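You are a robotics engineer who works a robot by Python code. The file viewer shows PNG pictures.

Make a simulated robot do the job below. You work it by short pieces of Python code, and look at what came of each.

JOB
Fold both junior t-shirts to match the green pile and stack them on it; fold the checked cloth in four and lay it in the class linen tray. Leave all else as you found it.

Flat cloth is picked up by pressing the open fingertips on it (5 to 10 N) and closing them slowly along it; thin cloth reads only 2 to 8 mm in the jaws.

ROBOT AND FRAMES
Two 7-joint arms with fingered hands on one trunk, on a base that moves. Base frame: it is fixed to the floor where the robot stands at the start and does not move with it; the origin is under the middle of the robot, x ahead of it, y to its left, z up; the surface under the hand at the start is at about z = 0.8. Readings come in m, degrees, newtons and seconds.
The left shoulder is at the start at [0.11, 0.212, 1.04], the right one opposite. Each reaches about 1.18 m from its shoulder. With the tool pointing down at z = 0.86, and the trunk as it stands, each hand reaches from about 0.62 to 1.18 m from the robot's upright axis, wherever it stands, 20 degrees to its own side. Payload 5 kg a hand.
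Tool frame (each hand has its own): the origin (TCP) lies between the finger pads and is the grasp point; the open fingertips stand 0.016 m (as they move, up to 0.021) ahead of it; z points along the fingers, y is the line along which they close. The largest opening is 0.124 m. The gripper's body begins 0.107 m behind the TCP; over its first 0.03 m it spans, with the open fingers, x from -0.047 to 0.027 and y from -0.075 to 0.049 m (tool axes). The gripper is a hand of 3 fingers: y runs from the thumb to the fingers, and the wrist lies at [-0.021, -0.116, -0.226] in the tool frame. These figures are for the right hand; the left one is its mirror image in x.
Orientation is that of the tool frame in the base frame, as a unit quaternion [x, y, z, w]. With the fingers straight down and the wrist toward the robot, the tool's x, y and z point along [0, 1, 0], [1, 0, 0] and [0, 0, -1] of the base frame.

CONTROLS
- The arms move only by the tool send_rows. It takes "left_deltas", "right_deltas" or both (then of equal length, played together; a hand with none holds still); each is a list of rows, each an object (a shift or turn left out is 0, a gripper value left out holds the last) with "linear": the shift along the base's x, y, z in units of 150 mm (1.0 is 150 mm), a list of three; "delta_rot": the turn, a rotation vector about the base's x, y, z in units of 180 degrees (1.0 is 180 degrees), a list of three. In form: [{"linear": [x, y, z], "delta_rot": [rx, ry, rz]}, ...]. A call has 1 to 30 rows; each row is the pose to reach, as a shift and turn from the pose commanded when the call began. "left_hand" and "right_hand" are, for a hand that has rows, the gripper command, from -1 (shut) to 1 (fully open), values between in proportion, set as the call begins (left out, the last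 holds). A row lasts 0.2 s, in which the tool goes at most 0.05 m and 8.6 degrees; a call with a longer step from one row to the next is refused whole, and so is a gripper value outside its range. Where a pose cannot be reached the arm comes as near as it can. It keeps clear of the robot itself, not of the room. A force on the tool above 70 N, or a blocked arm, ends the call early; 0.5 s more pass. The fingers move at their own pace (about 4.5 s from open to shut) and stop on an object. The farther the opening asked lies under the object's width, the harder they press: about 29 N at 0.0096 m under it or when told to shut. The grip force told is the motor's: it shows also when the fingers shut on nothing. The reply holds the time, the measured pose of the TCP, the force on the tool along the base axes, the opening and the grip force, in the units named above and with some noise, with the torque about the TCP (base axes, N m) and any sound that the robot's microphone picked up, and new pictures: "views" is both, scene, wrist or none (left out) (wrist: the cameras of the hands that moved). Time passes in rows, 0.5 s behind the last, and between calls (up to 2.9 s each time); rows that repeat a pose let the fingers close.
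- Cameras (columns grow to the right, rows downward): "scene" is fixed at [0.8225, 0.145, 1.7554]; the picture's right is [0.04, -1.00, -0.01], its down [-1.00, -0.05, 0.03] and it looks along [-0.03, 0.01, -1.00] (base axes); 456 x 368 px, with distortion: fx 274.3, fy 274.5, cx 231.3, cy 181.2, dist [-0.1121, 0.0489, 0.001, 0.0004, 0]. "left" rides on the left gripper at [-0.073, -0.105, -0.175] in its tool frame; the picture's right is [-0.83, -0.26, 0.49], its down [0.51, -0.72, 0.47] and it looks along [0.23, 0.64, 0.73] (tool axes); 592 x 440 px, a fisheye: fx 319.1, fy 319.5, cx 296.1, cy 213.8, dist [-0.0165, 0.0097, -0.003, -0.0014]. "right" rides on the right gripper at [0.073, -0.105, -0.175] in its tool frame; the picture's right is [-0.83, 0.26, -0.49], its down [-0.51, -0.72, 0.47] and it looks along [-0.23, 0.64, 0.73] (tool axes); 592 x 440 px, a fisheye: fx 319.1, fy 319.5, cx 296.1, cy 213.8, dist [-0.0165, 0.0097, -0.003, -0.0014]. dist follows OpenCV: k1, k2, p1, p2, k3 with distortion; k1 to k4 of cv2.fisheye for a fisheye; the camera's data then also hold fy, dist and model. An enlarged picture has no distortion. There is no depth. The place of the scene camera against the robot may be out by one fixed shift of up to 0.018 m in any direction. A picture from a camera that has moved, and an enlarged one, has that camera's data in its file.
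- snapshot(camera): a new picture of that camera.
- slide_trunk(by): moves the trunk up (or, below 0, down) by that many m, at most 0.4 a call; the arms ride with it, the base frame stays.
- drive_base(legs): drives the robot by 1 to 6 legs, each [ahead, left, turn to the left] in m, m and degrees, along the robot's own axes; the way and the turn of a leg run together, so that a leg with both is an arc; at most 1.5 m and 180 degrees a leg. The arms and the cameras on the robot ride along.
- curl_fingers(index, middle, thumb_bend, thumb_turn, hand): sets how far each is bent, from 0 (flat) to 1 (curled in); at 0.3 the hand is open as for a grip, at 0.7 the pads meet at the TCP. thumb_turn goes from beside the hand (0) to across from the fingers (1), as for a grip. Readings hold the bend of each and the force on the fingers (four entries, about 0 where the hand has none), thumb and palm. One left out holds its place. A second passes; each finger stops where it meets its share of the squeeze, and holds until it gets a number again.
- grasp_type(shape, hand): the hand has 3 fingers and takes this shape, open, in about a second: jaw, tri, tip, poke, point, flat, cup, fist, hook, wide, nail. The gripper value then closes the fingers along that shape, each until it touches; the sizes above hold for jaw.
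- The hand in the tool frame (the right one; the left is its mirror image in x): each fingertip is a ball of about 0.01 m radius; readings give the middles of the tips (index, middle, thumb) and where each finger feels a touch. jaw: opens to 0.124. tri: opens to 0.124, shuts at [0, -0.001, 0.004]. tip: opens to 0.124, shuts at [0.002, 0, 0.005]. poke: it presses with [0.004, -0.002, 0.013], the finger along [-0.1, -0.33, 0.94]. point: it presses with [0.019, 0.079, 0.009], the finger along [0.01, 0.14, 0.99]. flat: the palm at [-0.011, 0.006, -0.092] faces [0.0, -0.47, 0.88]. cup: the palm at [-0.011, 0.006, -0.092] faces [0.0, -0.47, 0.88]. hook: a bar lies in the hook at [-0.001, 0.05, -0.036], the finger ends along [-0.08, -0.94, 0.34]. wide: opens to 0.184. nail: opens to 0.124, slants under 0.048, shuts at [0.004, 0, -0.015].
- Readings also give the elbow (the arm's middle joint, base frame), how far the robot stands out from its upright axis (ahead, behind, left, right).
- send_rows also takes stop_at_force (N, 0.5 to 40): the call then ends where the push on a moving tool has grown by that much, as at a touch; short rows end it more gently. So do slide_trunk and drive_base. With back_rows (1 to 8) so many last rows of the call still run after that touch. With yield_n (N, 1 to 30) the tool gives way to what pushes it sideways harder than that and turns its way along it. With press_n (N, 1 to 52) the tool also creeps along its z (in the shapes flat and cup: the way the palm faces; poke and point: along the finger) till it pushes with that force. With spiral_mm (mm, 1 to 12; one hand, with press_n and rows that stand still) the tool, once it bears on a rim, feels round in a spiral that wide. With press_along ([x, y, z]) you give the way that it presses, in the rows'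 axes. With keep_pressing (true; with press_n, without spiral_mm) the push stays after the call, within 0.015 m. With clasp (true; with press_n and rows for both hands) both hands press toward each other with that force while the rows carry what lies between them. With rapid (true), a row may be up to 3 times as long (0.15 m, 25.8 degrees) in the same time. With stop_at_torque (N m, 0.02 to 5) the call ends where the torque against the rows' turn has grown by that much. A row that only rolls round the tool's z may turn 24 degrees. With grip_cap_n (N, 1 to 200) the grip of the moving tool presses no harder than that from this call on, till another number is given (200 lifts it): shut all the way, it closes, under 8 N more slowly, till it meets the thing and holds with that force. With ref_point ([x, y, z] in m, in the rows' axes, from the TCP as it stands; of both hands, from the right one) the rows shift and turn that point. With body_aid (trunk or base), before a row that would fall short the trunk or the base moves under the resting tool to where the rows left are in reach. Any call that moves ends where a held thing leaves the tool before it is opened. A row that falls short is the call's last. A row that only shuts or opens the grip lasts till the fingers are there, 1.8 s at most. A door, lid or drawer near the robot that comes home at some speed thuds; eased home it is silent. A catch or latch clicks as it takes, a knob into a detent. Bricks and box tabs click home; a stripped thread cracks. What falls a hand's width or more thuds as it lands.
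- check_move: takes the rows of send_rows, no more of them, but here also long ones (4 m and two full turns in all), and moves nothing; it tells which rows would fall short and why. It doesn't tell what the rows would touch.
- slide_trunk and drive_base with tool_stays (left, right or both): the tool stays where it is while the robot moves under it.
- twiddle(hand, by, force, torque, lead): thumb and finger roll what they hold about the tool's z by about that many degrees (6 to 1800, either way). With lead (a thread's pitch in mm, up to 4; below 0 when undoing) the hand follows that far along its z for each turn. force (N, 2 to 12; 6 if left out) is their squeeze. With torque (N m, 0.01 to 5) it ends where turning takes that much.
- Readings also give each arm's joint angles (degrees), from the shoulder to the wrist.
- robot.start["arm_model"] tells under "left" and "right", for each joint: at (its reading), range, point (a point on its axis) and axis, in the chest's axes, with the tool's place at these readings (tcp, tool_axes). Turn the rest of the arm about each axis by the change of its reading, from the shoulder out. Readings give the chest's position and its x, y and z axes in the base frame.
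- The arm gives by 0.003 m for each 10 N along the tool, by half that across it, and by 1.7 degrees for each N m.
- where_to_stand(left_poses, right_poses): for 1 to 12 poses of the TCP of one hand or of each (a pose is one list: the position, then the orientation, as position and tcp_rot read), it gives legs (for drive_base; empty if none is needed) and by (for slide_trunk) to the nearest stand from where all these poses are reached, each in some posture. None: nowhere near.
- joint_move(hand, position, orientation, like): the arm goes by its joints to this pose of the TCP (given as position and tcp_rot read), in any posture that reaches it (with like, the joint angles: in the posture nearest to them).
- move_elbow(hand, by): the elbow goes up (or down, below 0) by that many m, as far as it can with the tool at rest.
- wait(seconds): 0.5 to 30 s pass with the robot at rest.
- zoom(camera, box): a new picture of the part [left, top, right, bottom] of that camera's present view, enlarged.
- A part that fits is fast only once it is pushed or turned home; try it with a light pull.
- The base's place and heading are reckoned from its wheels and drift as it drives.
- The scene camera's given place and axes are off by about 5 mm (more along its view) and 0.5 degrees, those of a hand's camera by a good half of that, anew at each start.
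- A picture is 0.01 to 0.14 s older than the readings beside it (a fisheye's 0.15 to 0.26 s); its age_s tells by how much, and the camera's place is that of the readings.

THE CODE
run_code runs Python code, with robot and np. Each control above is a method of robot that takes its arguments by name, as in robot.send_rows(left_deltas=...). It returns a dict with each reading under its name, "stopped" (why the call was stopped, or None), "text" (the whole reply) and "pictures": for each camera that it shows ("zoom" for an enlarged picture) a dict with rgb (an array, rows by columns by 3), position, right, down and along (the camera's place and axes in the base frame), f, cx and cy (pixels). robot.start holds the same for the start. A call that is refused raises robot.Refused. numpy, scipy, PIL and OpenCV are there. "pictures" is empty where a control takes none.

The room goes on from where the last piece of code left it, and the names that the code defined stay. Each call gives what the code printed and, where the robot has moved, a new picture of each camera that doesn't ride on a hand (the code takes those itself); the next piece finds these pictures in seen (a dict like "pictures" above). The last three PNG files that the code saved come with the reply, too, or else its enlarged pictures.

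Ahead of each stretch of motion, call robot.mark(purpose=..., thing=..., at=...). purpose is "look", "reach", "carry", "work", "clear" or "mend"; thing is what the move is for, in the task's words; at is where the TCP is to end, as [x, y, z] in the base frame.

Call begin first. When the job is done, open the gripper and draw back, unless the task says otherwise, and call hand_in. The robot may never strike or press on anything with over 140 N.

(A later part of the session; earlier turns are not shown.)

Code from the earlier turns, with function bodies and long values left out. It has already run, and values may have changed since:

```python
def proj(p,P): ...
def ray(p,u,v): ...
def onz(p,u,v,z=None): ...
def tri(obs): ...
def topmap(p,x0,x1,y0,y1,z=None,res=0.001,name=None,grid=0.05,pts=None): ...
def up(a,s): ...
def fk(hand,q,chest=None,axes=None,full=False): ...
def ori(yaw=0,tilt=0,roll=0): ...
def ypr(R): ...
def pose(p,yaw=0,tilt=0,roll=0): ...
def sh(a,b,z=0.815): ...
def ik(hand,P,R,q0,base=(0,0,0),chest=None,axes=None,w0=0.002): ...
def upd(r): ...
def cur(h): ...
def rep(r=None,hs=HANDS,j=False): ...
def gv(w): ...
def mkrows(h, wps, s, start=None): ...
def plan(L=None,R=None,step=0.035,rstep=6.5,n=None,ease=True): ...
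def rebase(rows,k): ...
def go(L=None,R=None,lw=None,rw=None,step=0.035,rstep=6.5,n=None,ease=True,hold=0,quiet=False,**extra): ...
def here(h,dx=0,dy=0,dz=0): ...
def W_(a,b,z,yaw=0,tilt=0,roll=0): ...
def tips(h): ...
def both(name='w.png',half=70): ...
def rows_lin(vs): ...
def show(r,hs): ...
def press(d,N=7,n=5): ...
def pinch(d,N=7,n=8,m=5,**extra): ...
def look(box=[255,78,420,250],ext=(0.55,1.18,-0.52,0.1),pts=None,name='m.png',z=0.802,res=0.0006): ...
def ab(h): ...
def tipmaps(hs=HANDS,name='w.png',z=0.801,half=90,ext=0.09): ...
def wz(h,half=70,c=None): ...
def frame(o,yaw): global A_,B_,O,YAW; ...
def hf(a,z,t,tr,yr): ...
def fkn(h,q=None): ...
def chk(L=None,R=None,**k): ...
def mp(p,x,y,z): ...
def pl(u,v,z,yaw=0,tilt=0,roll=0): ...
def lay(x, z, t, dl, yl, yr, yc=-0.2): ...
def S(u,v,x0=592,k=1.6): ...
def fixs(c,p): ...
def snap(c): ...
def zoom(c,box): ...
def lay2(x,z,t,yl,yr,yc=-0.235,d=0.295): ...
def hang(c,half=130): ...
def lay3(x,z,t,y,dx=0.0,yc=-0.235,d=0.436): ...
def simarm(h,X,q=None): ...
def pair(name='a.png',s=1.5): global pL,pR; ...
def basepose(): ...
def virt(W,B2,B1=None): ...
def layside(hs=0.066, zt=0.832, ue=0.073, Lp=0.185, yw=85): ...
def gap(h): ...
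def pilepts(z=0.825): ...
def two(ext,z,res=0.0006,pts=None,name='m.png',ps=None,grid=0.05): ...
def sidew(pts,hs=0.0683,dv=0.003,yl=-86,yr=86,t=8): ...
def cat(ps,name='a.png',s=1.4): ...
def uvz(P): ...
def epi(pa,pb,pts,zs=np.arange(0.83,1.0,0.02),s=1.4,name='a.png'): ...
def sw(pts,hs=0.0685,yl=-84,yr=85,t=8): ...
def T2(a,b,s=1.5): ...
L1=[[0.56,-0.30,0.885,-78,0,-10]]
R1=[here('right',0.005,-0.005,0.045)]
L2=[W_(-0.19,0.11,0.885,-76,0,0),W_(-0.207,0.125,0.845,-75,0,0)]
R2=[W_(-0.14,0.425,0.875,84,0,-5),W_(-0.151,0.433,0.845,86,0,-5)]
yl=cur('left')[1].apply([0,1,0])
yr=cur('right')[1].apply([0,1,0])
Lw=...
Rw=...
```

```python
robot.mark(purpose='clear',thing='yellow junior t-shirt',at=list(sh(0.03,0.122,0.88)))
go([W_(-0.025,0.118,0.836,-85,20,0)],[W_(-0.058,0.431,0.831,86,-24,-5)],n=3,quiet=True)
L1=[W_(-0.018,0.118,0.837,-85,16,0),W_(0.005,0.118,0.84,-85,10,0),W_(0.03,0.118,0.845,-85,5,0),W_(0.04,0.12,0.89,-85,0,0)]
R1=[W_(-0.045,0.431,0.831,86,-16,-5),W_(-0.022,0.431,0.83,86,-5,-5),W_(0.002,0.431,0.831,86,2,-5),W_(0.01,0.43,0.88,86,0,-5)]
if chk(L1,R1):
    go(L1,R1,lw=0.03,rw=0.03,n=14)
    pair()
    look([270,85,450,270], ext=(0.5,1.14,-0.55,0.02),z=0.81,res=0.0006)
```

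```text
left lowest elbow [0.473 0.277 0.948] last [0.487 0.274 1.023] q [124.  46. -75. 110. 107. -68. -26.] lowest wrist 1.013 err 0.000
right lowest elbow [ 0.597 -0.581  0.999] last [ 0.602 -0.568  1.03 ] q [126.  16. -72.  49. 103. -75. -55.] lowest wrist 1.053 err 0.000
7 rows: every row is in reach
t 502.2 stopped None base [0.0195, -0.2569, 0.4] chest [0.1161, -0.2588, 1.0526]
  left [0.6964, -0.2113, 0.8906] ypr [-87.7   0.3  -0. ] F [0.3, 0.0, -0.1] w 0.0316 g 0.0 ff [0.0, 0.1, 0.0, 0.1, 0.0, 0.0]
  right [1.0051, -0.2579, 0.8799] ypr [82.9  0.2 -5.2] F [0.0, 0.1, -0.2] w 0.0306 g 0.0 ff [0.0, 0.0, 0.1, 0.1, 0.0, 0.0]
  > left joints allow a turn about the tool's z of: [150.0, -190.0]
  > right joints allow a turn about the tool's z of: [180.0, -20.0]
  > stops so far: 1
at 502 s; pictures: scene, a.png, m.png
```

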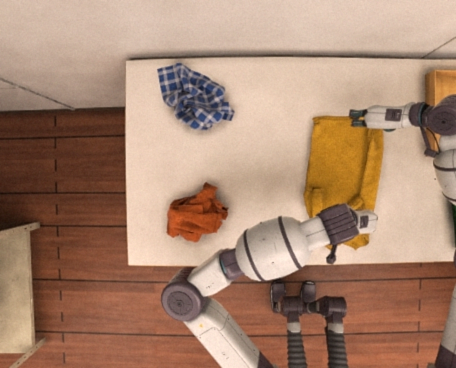

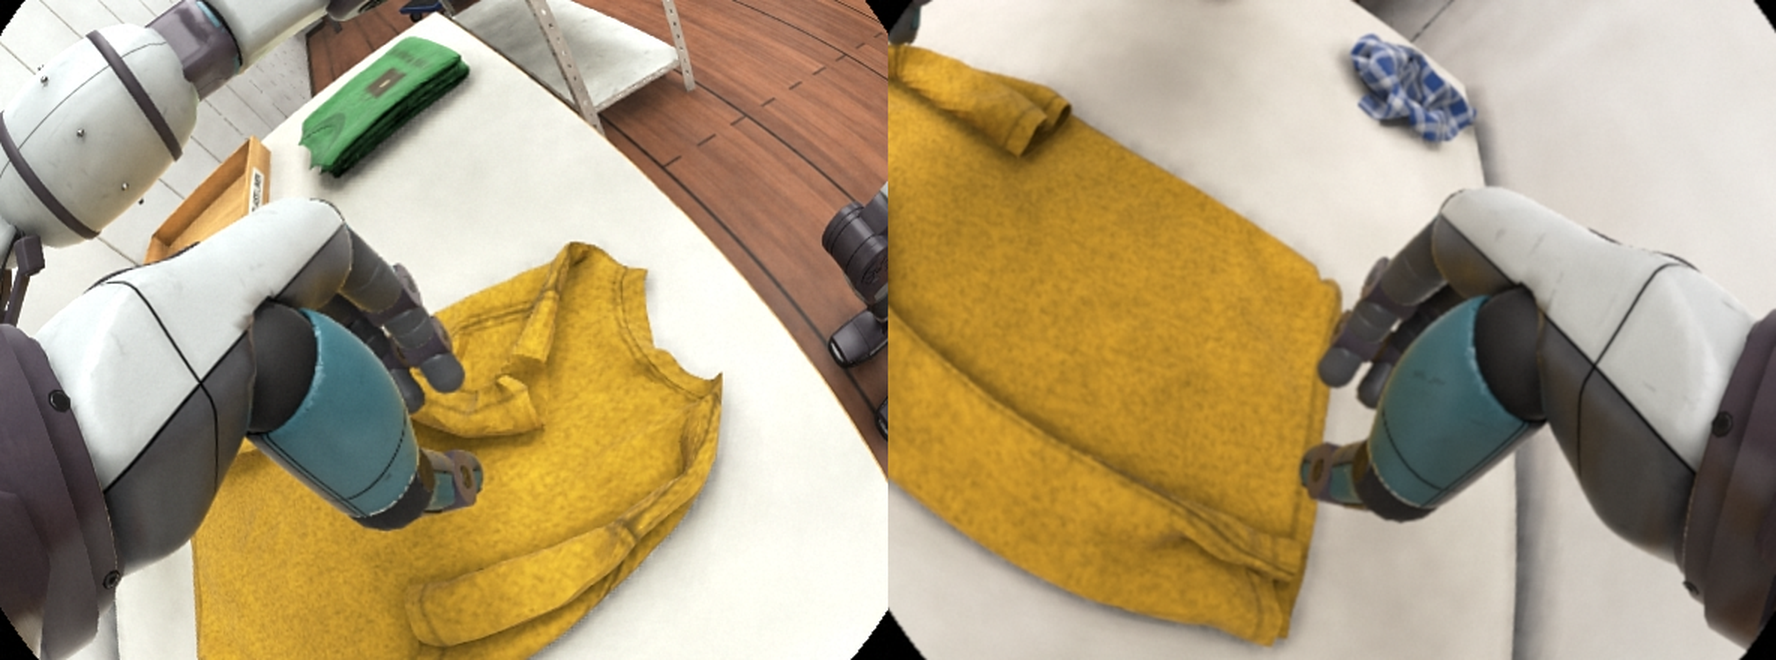

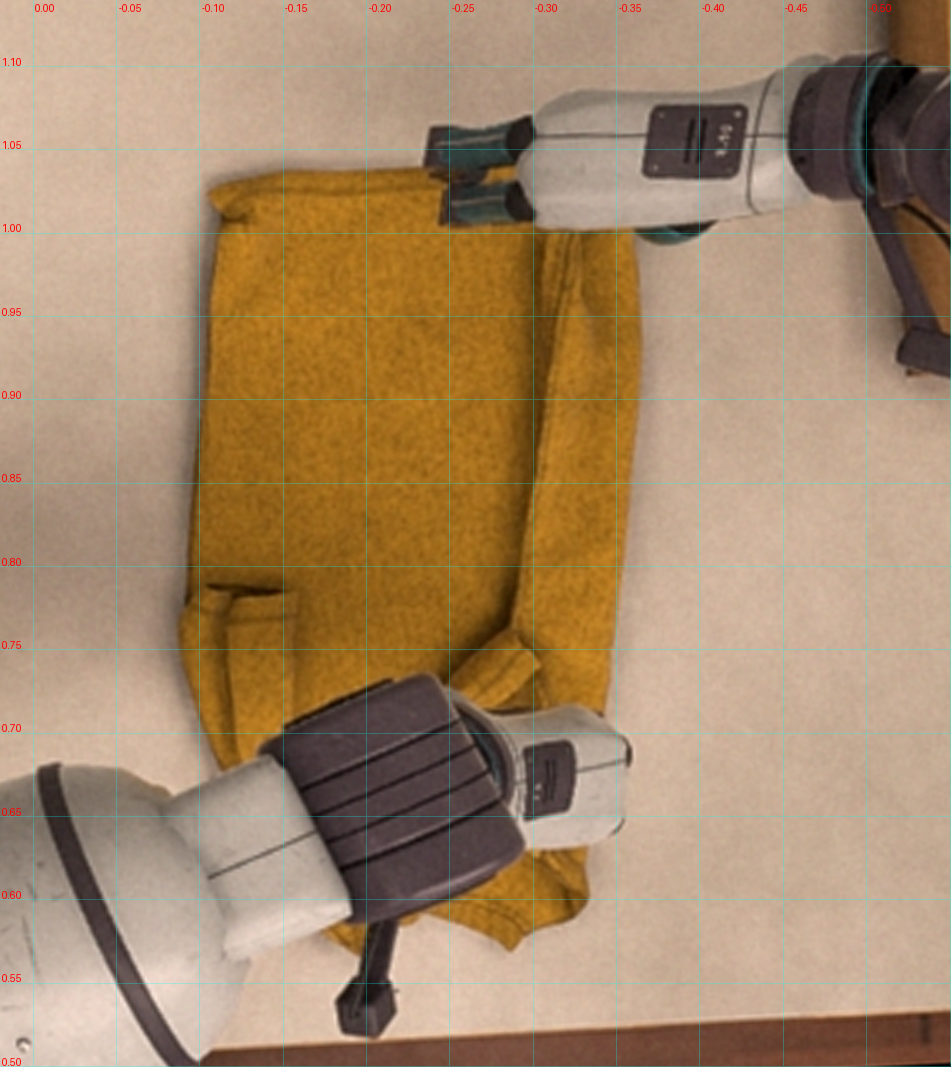

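```python
robot.mark(purpose='reach',thing='yellow junior t-shirt',at=[0.762,-0.139,0.825])
L2=[[0.75,-0.15,0.885,-88,0,0],[0.76,-0.139,0.855,-90,0,0]]
R2=[W_(0.125,0.425,0.88,78,0,-10),W_(0.142,0.425,0.848,78,0,-10)]
if chk(L2,R2):
    go(L2,R2,lw=0.04,rw=0.033,n=8)
    pair();tipmaps(z=0.808)
```

```text
left lowest elbow [0.474 0.287 1.006] last [0.474 0.287 1.006] q [121.  48. -75.  99. 111. -72. -42.] lowest wrist 1.080 err 0.000
right lowest elbow [ 0.611 -0.501  1.021] last [ 0.611 -0.501  1.021] q [125.   8. -77.  51.  93. -62. -39.] lowest wrist 1.074 err 0.000
6 rows: every row is in reach
t 504.4 stopped None base [0.0195, -0.2569, 0.4] chest [0.1161, -0.2588, 1.0522]
  left [0.76, -0.138, 0.8551] ypr [-90.2  -0.    0. ] F [0.5, 0.3, 0.1] w 0.0401 g 0.1 ff [0.0, 0.0, 0.0, 0.1, 0.0, 0.0]
  right [1.0063, -0.1253, 0.8482] ypr [75.2  0.  -9.8] F [-0.3, -0.1, 0.0] w 0.0326 g 0.0 ff [0.1, 0.0, 0.0, 0.0, 0.1, 0.0]
  > left joints allow a turn about the tool's z of: [90.0, -150.0]
  > right joints allow a turn about the tool's z of: [100.0, -30.0]
  > stops so far: 1
at 504 s; pictures: scene, a.png, w.png
```

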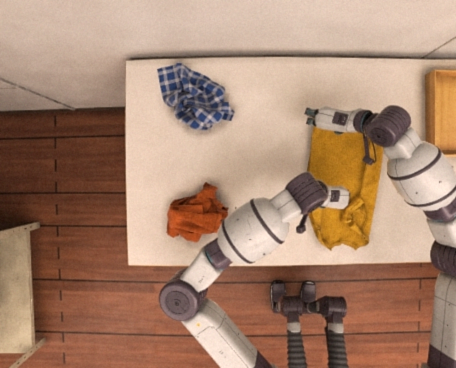

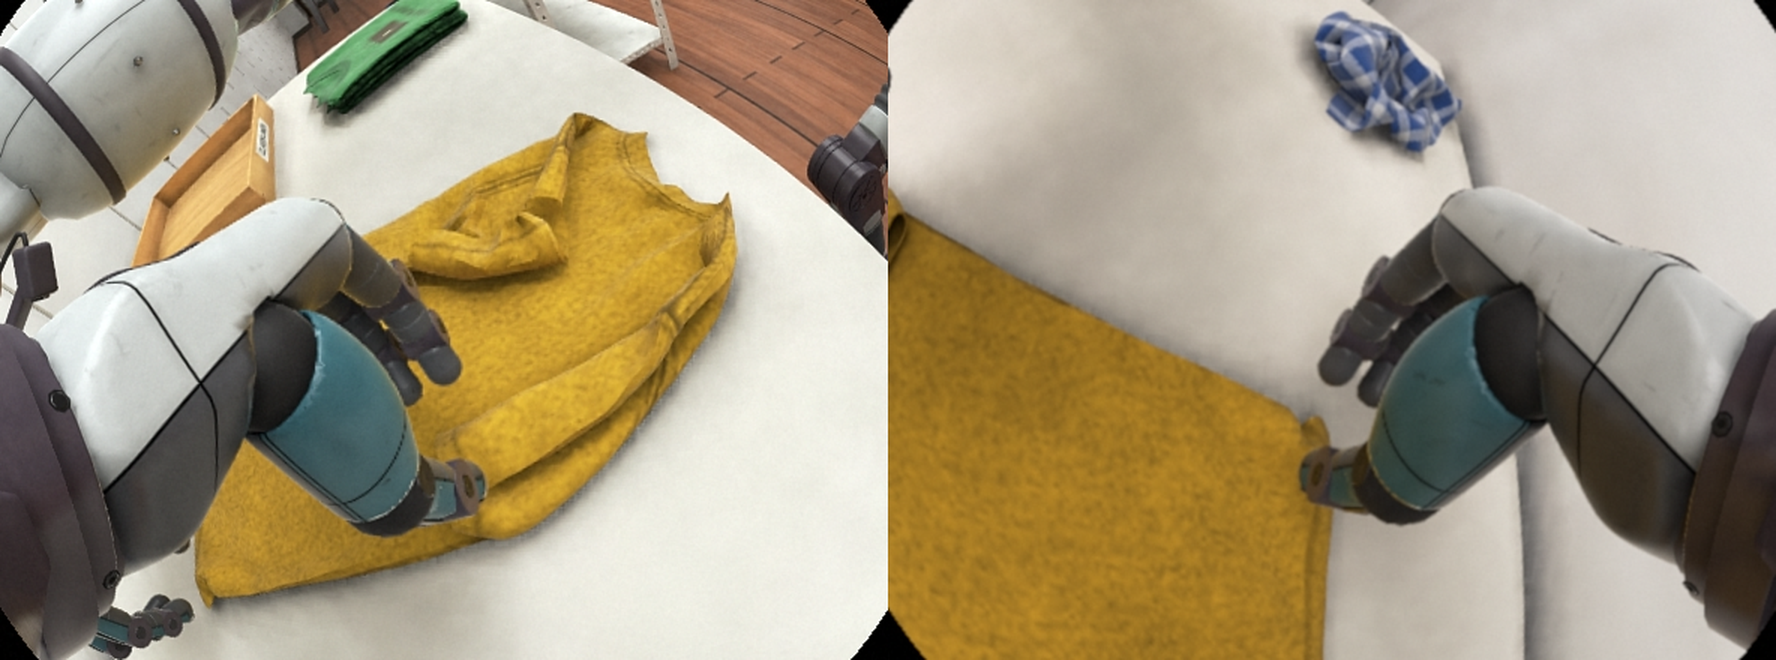

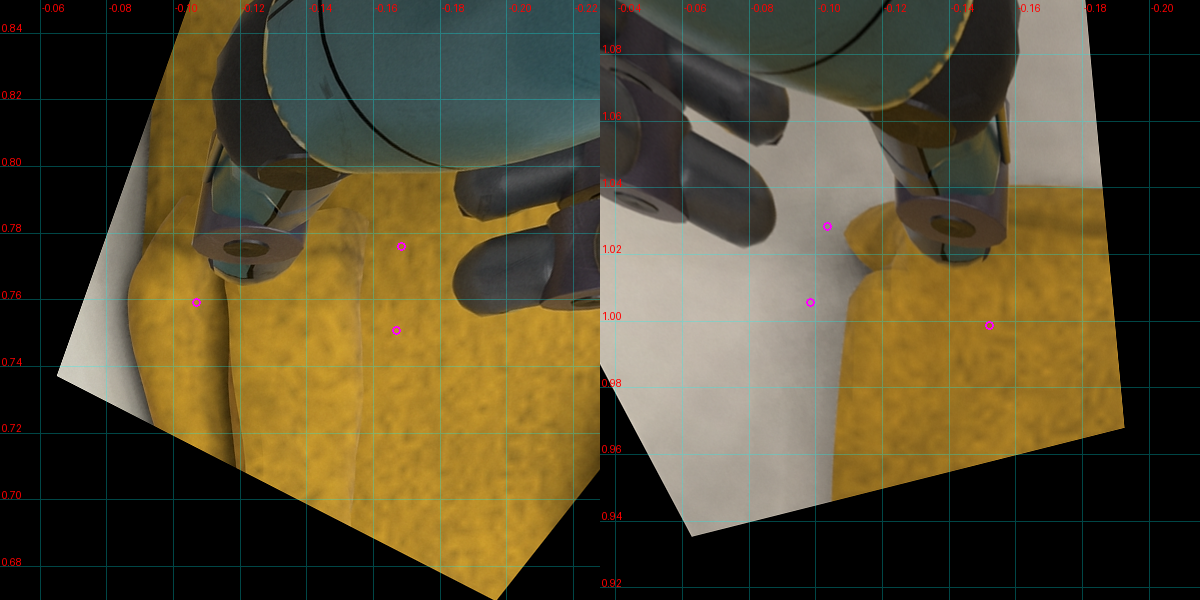

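```python
go([here('left',0.002,0.003,-0.0335)],[here('right',-0.008,0.002,-0.030)],step=0.015,quiet=True)
pinch({'left':[0,0,0]},N=0,n=3,m=1,grip_cap_n=16)
press({'right':[0,0,0]},N=6,n=4)
yr=cur('right')[1].apply([0,1,0])
pinch({'right':-0.014*yr*[1,1,0]},N=6,grip_cap_n=16)
print(gap('left'),gap('right'),ab('left'),ab('right'))
both('w.png',90)
```

```text
t 508.1 stopped None base [0.0195, -0.2569, 0.4] chest [0.1161, -0.2588, 1.0525]
  left [0.7623, -0.1357, 0.8218] ypr [-90.2  -0.1  -0.1] F [0.1, 0.0, 0.3] w 0.0 g 16.2 ff [0.0, 0.1, 0.0, 0.1, 0.0, 0.0]
  > stops so far: 1
t 509.4 stopped None base [0.0195, -0.2569, 0.4] chest [0.1155, -0.259, 1.0525]
  right [0.999, -0.1234, 0.8139] ypr [75.3  0.3 -9.8] F [-1.1, 0.3, 5.2] w 0.0335 g 0.1 ff [4.5, 0.0, 0.1, 0.0, 0.0, 0.1]
  > stops so far: 1
t 511.5 stopped None base [0.0195, -0.2569, 0.4] chest [0.1156, -0.2589, 1.0525]
  right [0.9958, -0.1368, 0.8149] ypr [75.2  0.2 -9.9] F [0.9, 1.9, 6.1] w 0.0 g 16.1 ff [5.1, 0.0, 0.1, 0.1, 0.0, 0.1]
  > stops so far: 1
[0.0194 0.0163] [0.0195 0.0151] [0.11892656 0.18082368 0.8222    ] [0.13007469 0.41456056 0.8149    ]
at 512 s; pictures: scene, w.png
```

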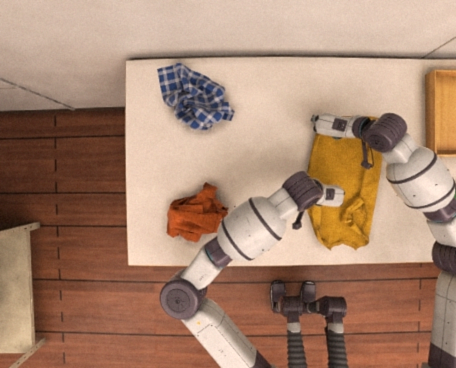

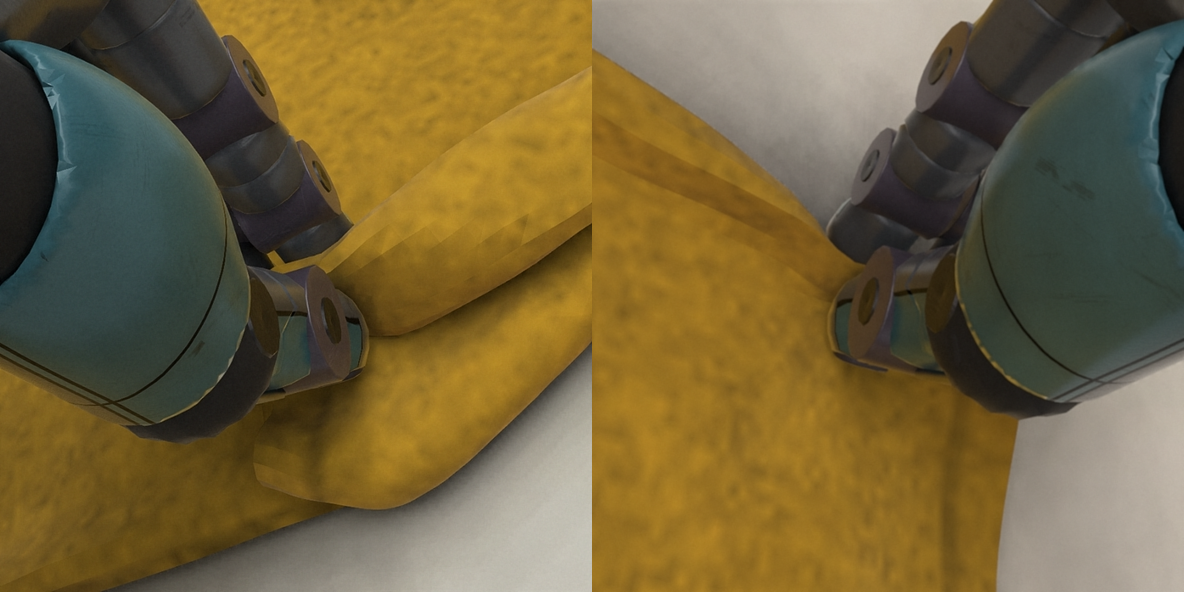

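```python
robot.mark(purpose='work',thing='yellow junior t-shirt',at=list(sh(0.0,0.125,0.838)))
Lw=[W_(0.125,0.17,0.86,-87,0,0),W_(0.165,0.14,0.875,-85,0,0),W_(0.212,0.125,0.845,-83,0,0)]
if chk(Lw,None,step=0.02):
    go(Lw,None,step=0.02)
    pair()
    look([270,85,450,270], ext=(0.5,1.14,-0.55,0.05),z=0.81,res=0.0006)
```

```text
left lowest elbow [0.47  0.289 0.997] last [0.387 0.357 1.007] q [119.  61. -74. 107. 113. -71. -44.] lowest wrist 1.059 err 0.000
9 rows: every row is in reach
t 514.1 stopped None base [0.0195, -0.2569, 0.4] chest [0.1151, -0.2587, 1.0538]
  left [0.7108, -0.0393, 0.8451] ypr [-85.8  -0.    0. ] F [0.2, 0.0, -0.3] w 0.0 g 16.3 ff [0.0, 0.0, 0.0, 0.0, 0.1, 0.0]
  > left joints allow a turn about the tool's z of: [140.0, -190.0]
  > stops so far: 1
at 514 s; pictures: scene, a.png, m.png
```

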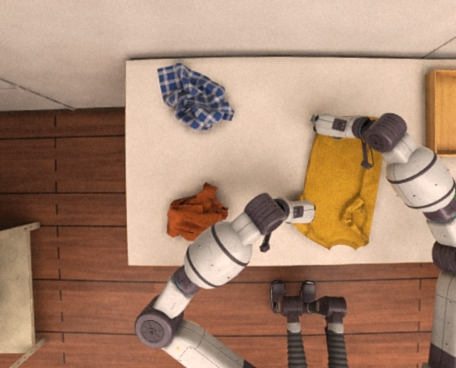

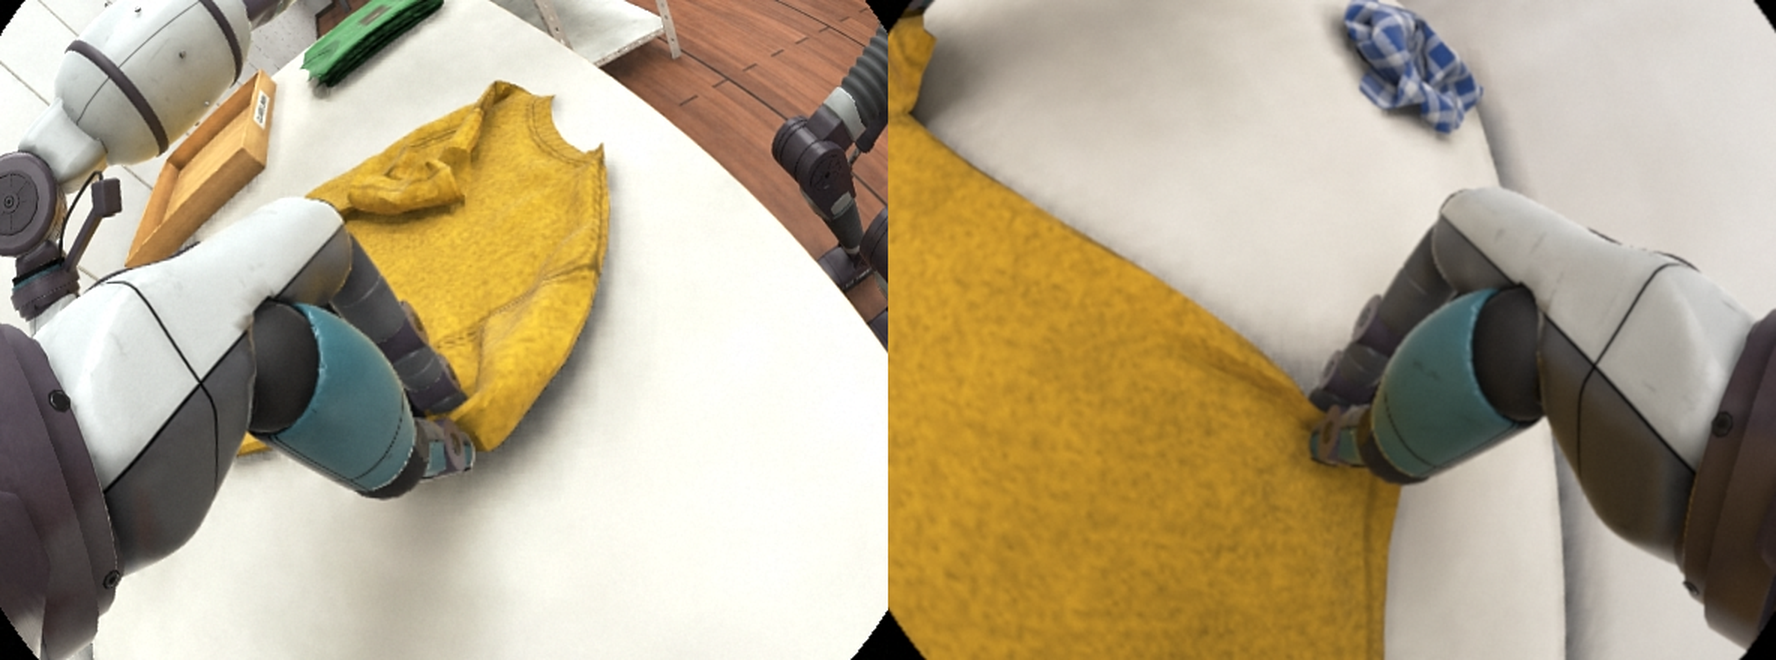

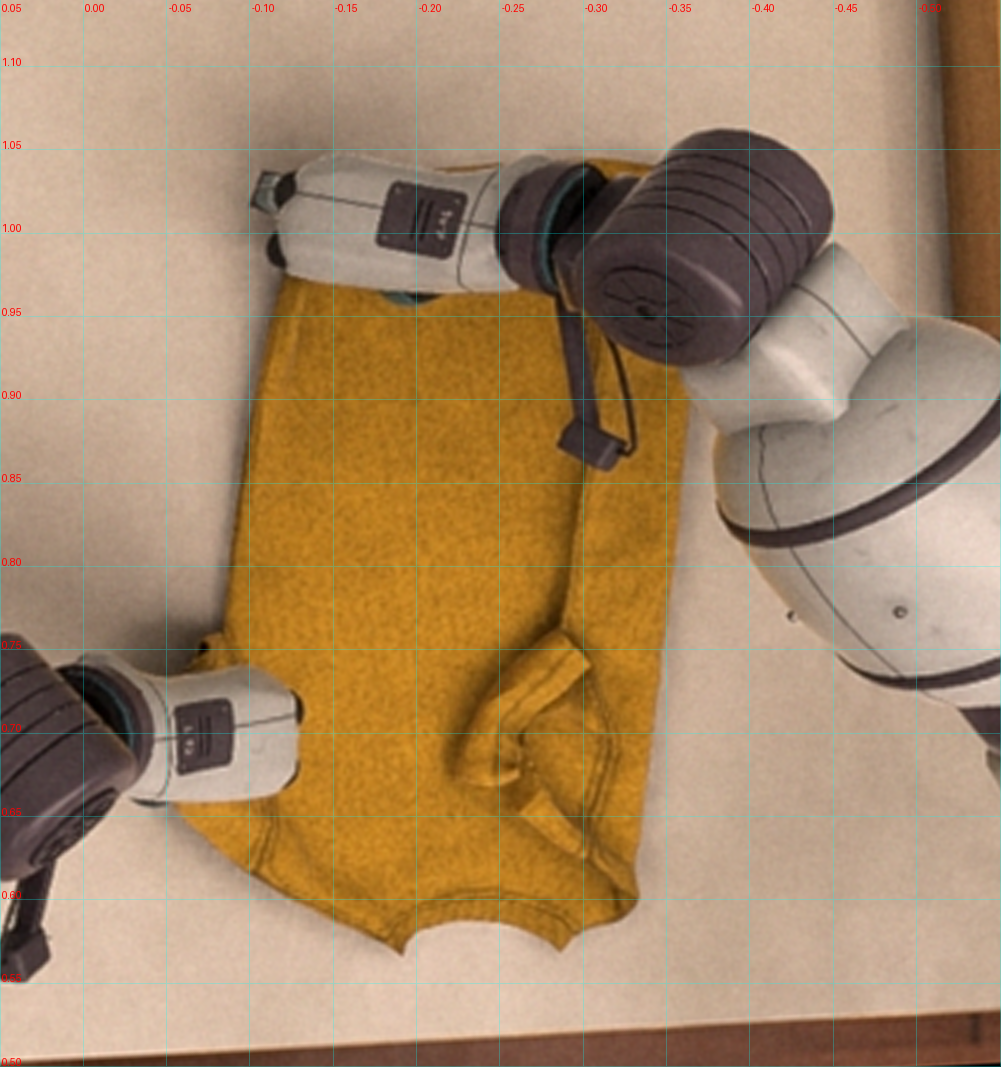

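```python
Lw=[W_(a,0.125,z,y,t,0) for a,z,y,t in [(0.19,0.875,-83,0),(0.15,0.90,-85,-5),(0.10,0.905,-88,-12),(0.05,0.88,-92,-18),(0.018,0.843,-95,-20)]]
Rw=[W_(a,0.415,z,78,t,-10) for a,z,t in [(0.127,0.828,0),(0.113,0.842,4),(0.097,0.848,10),(0.082,0.843,17),(0.069,0.832,22)]]
if chk(Lw,Rw,step=0.02):
    go(Lw,Rw,step=0.02)
    print(gap('left'),gap('right'))
    pair()
    look([270,85,450,270], ext=(0.5,1.14,-0.55,0.02),z=0.812,res=0.0006)
```

```text
left lowest elbow [0.389 0.356 1.005] last [0.545 0.195 1.038] q [127.  34. -82. 105.  99. -82. -28.] lowest wrist 1.076 err 0.000
right lowest elbow [ 0.572 -0.624  0.93 ] last [ 0.572 -0.624  0.93 ] q [112.  23. -64.  66. 103. -51. -52.] lowest wrist 0.999 err 0.000
15 rows: every row is in reach
t 518.0 stopped None base [0.0195, -0.2569, 0.4] chest [0.1159, -0.259, 1.0536]
  left [0.7016, -0.2347, 0.8418] ypr [-97.8 -20.1   0.1] F [0.4, 0.0, 0.0] w 0.0 g 16.6 ff [0.0, 0.0, 0.1, 0.0, 0.0, 0.0]
  right [0.994, -0.1984, 0.829] ypr [74.6 21.5 -9.8] F [-0.4, 0.0, 0.0] w 0.0 g 7.2 ff [0.0, 0.0, 0.0, 0.1, 0.0, 0.0]
  > left joints allow a turn about the tool's z of: [100.0, -170.0]
  > right joints allow a turn about the tool's z of: [100.0, -60.0]
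  > stops so far: 1
[0.018  0.0149] [0.017  0.0139]
at 518 s; pictures: scene, a.png, m.png
```

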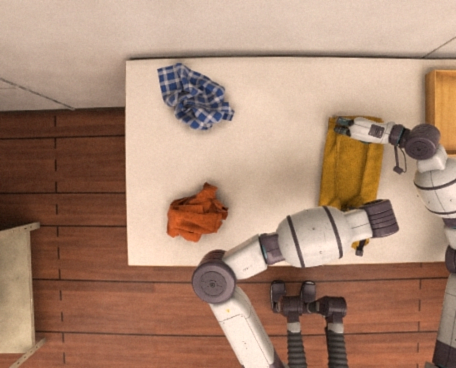

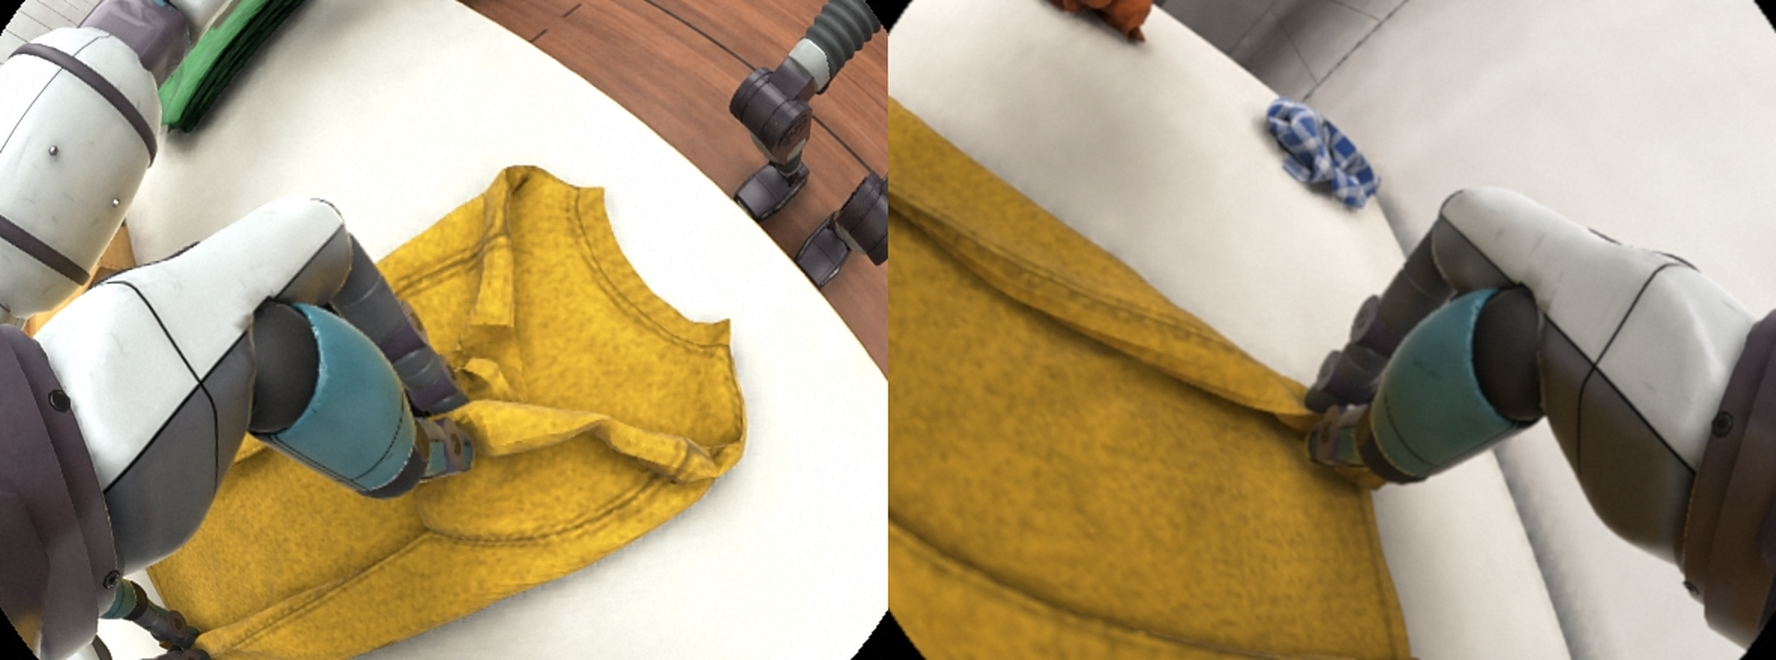

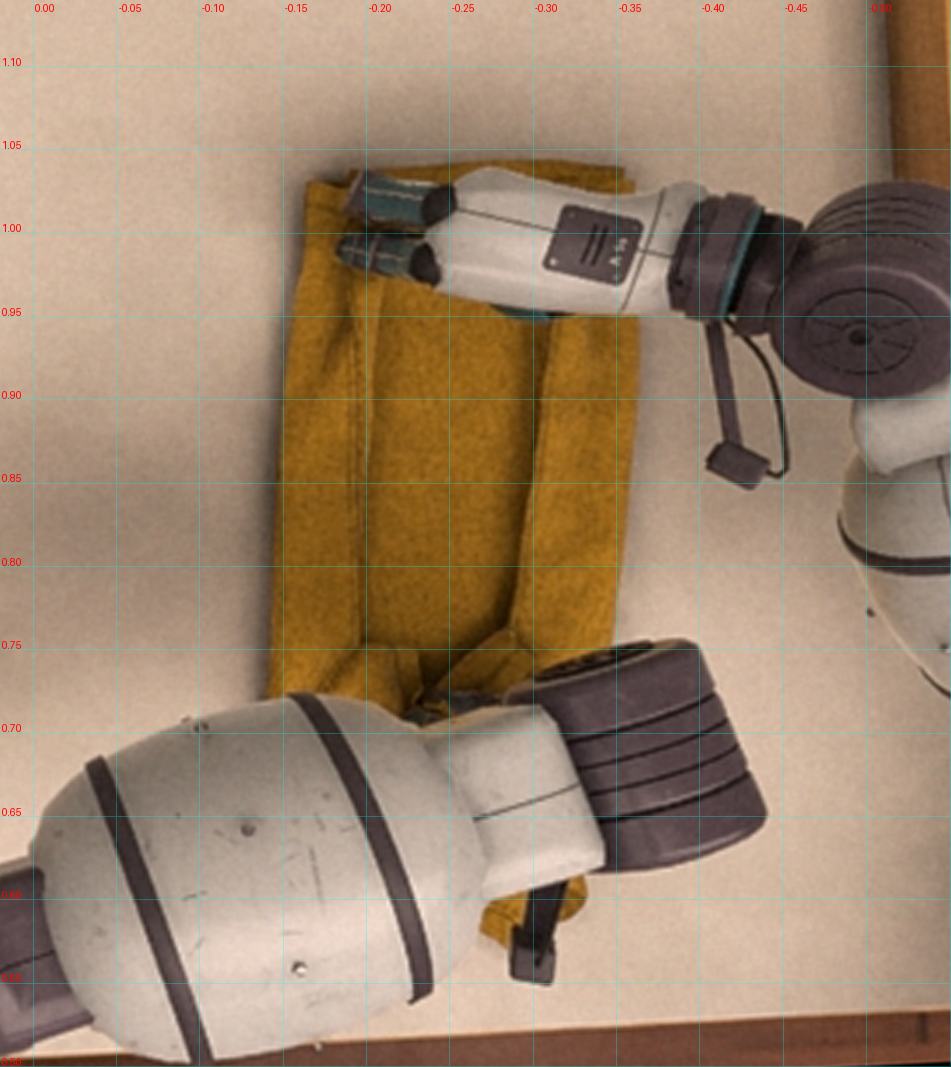

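```python
go([W_(-0.002,0.122,0.84,-95,-20,0)],[W_(0.054,0.418,0.83,78,22,-10)],n=4,quiet=True)
robot.mark(purpose='clear',thing='yellow junior t-shirt',at=list(sh(-0.05,0.12,0.89)))
L1=[W_(-0.012,0.12,0.84,-95,-15,0),W_(-0.03,0.116,0.841,-93,-8,0),W_(-0.052,0.112,0.843,-90,0,0),W_(-0.055,0.105,0.895,-85,0,0)]
R1=[W_(0.042,0.418,0.83,78,15,-10),W_(0.02,0.418,0.83,78,5,-10),W_(-0.002,0.418,0.831,78,-2,-10),W_(-0.012,0.415,0.885,76,0,-10)]
if chk(L1,R1):
    go(L1,R1,lw=0.03,rw=0.03,n=14)
    pair()
    look([270,85,450,270], ext=(0.5,1.14,-0.55,0.02),z=0.812,res=0.0006)
```

```text
left lowest elbow [0.533 0.211 0.994] last [0.534 0.212 1.023] q [125.  37. -75. 110. 101. -67. -16.] lowest wrist 1.070 err 0.000
right lowest elbow [ 0.573 -0.632  0.939] last [ 0.583 -0.635  1.025] q [125.  24. -74.  65.  95. -66. -38.] lowest wrist 1.007 err 0.000
7 rows: every row is in reach
t 522.9 stopped None base [0.0195, -0.2569, 0.4] chest [0.1162, -0.2591, 1.0522]
  left [0.6771, -0.3049, 0.8953] ypr [-88.3   0.    0.1] F [0.4, 0.2, -0.3] w 0.0311 g 0.0 ff [0.1, 0.1, 0.0, 0.0, 0.1, 0.0]
  right [0.9884, -0.2783, 0.8846] ypr [73.2  0.2 -9.5] F [-0.1, -0.5, -0.3] w 0.0299 g 0.0 ff [0.0, 0.1, 0.0, 0.1, 0.1, 0.0]
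  > left joints allow a turn about the tool's z of: [160.0, -190.0]
  > right joints allow a turn about the tool's z of: [190.0, -50.0]
  > stops so far: 1
at 523 s; pictures: scene, a.png, m.png
```

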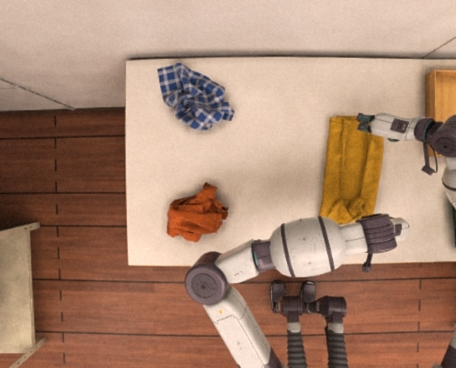

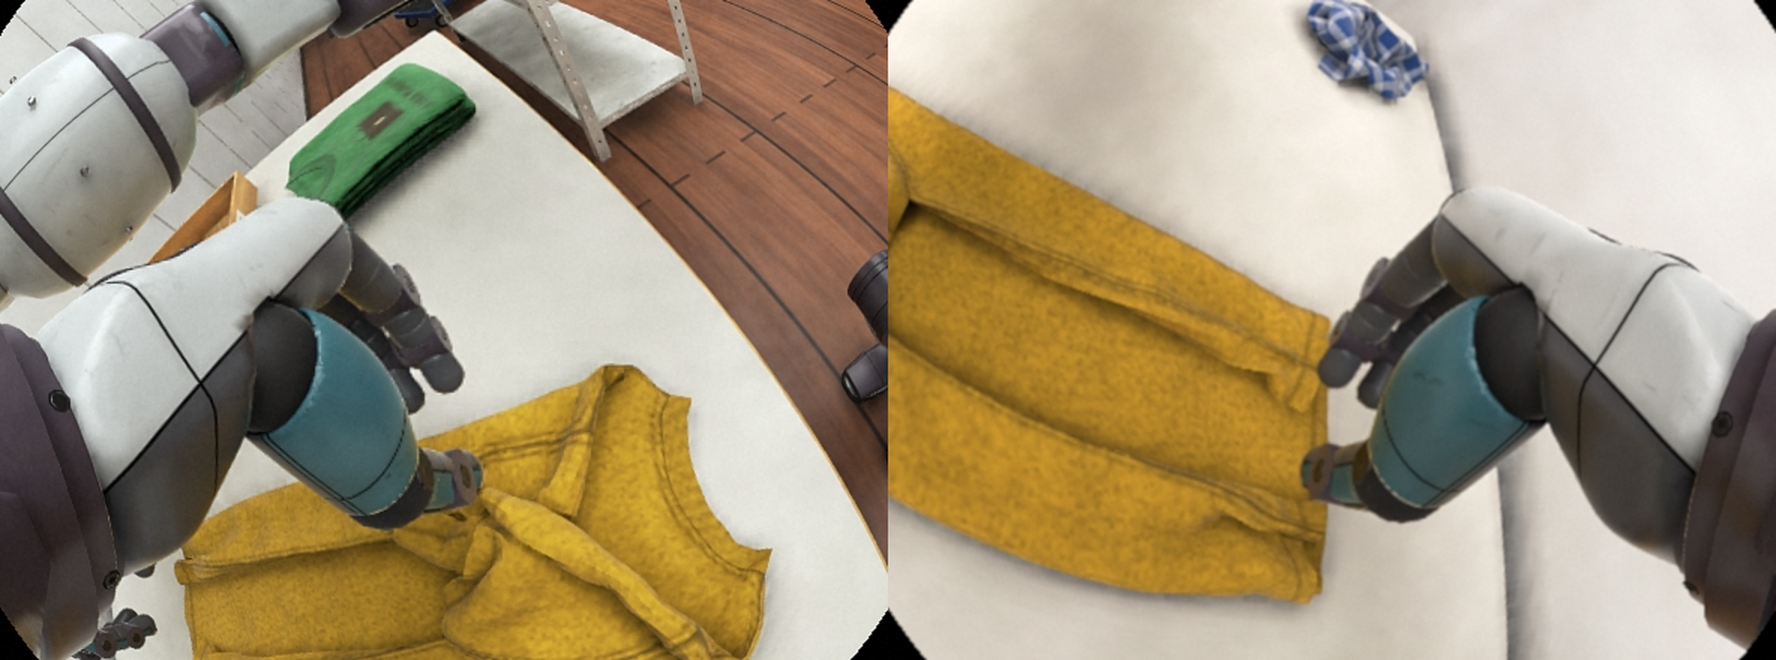

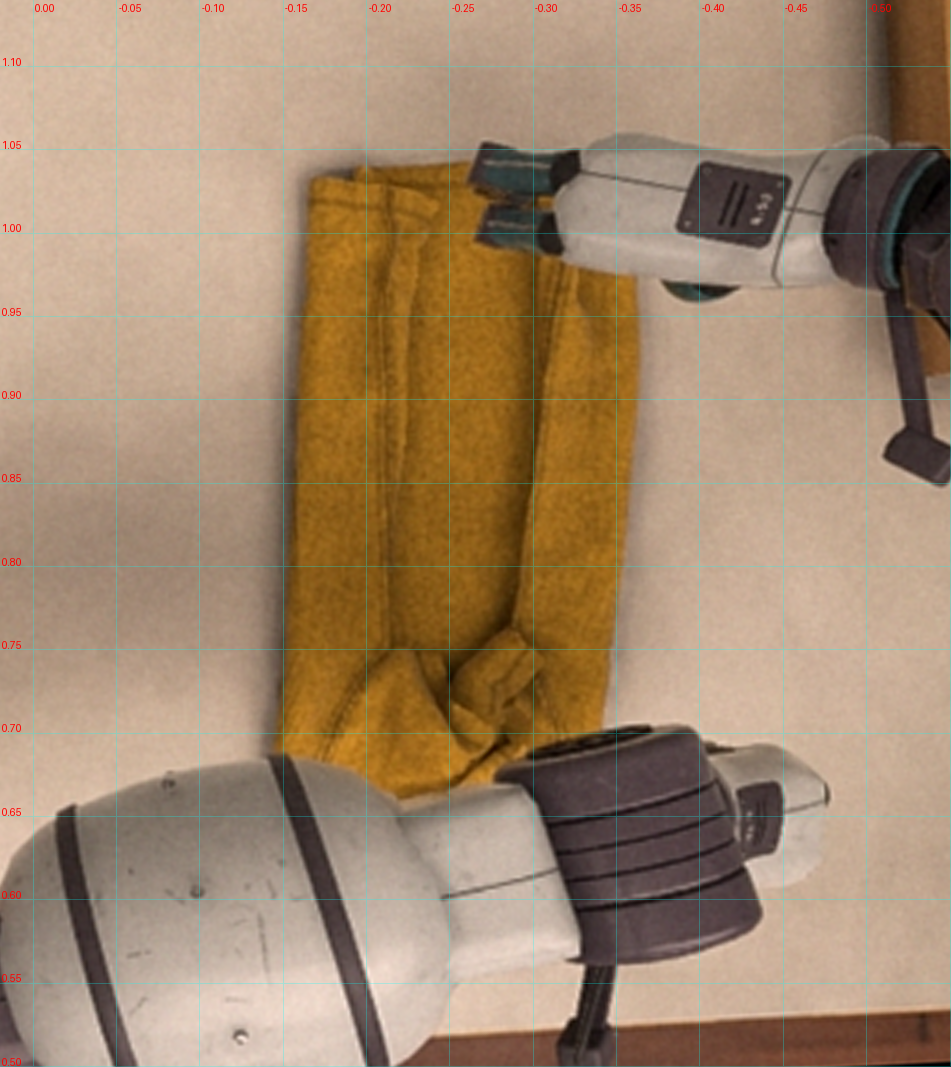

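```python
robot.mark(purpose='reach',thing='yellow junior t-shirt',at=[0.595,-0.24,0.82])
Lw=[[0.64,-0.19,0.90,-60,0,0],[0.60,-0.165,0.885,-30,-3,0],[0.598,-0.172,0.852,-27,-4,0]]
Rw=[[0.85,-0.36,0.91,55,0,-3],[0.64,-0.33,0.895,26,-3,0],[0.598,-0.309,0.852,21,-4,0]]
if chk(Lw,Rw):
    go(Lw,Rw,lw=0.034,rw=0.034)
    pair();tipmaps(z=0.805)
    two((0.52,0.78,-0.38,-0.10),0.805,res=0.0004,grid=0.02,pts=list(tips('left'))+list(tips('right')))
```

```text
left lowest elbow [0.527 0.224 1.025] last [0.434 0.325 1.039] q [127.  55. -81. 139.  68. -77.  58.] lowest wrist 1.085 err 0.000
right lowest elbow [ 0.579 -0.646  1.021] last [ 0.478 -0.803  1.031] q [126.  48. -80. 138.  64. -85.  69.] lowest wrist 1.085 err 0.000
16 rows: every row is in reach
t 526.7 stopped None base [0.0195, -0.2569, 0.4] chest [0.116, -0.259, 1.0528]
  left [0.5985, -0.1723, 0.852] ypr [-26.8  -3.8  -0.1] F [0.3, 0.1, 0.0] w 0.0343 g 0.0 ff [0.0, 0.1, 0.0, 0.1, 0.0, 0.1]
  right [0.5979, -0.3091, 0.8525] ypr [21.1 -4.  -0.1] F [0.1, -0.3, -0.2] w 0.0335 g 0.0 ff [0.0, 0.0, 0.1, 0.1, 0.0, 0.0]
  > left joints allow a turn about the tool's z of: [230.0, -90.0]
  > right joints allow a turn about the tool's z of: [100.0, -240.0]
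  > stops so far: 1
at 527 s; pictures: scene, a.png, w.png, m.png
```

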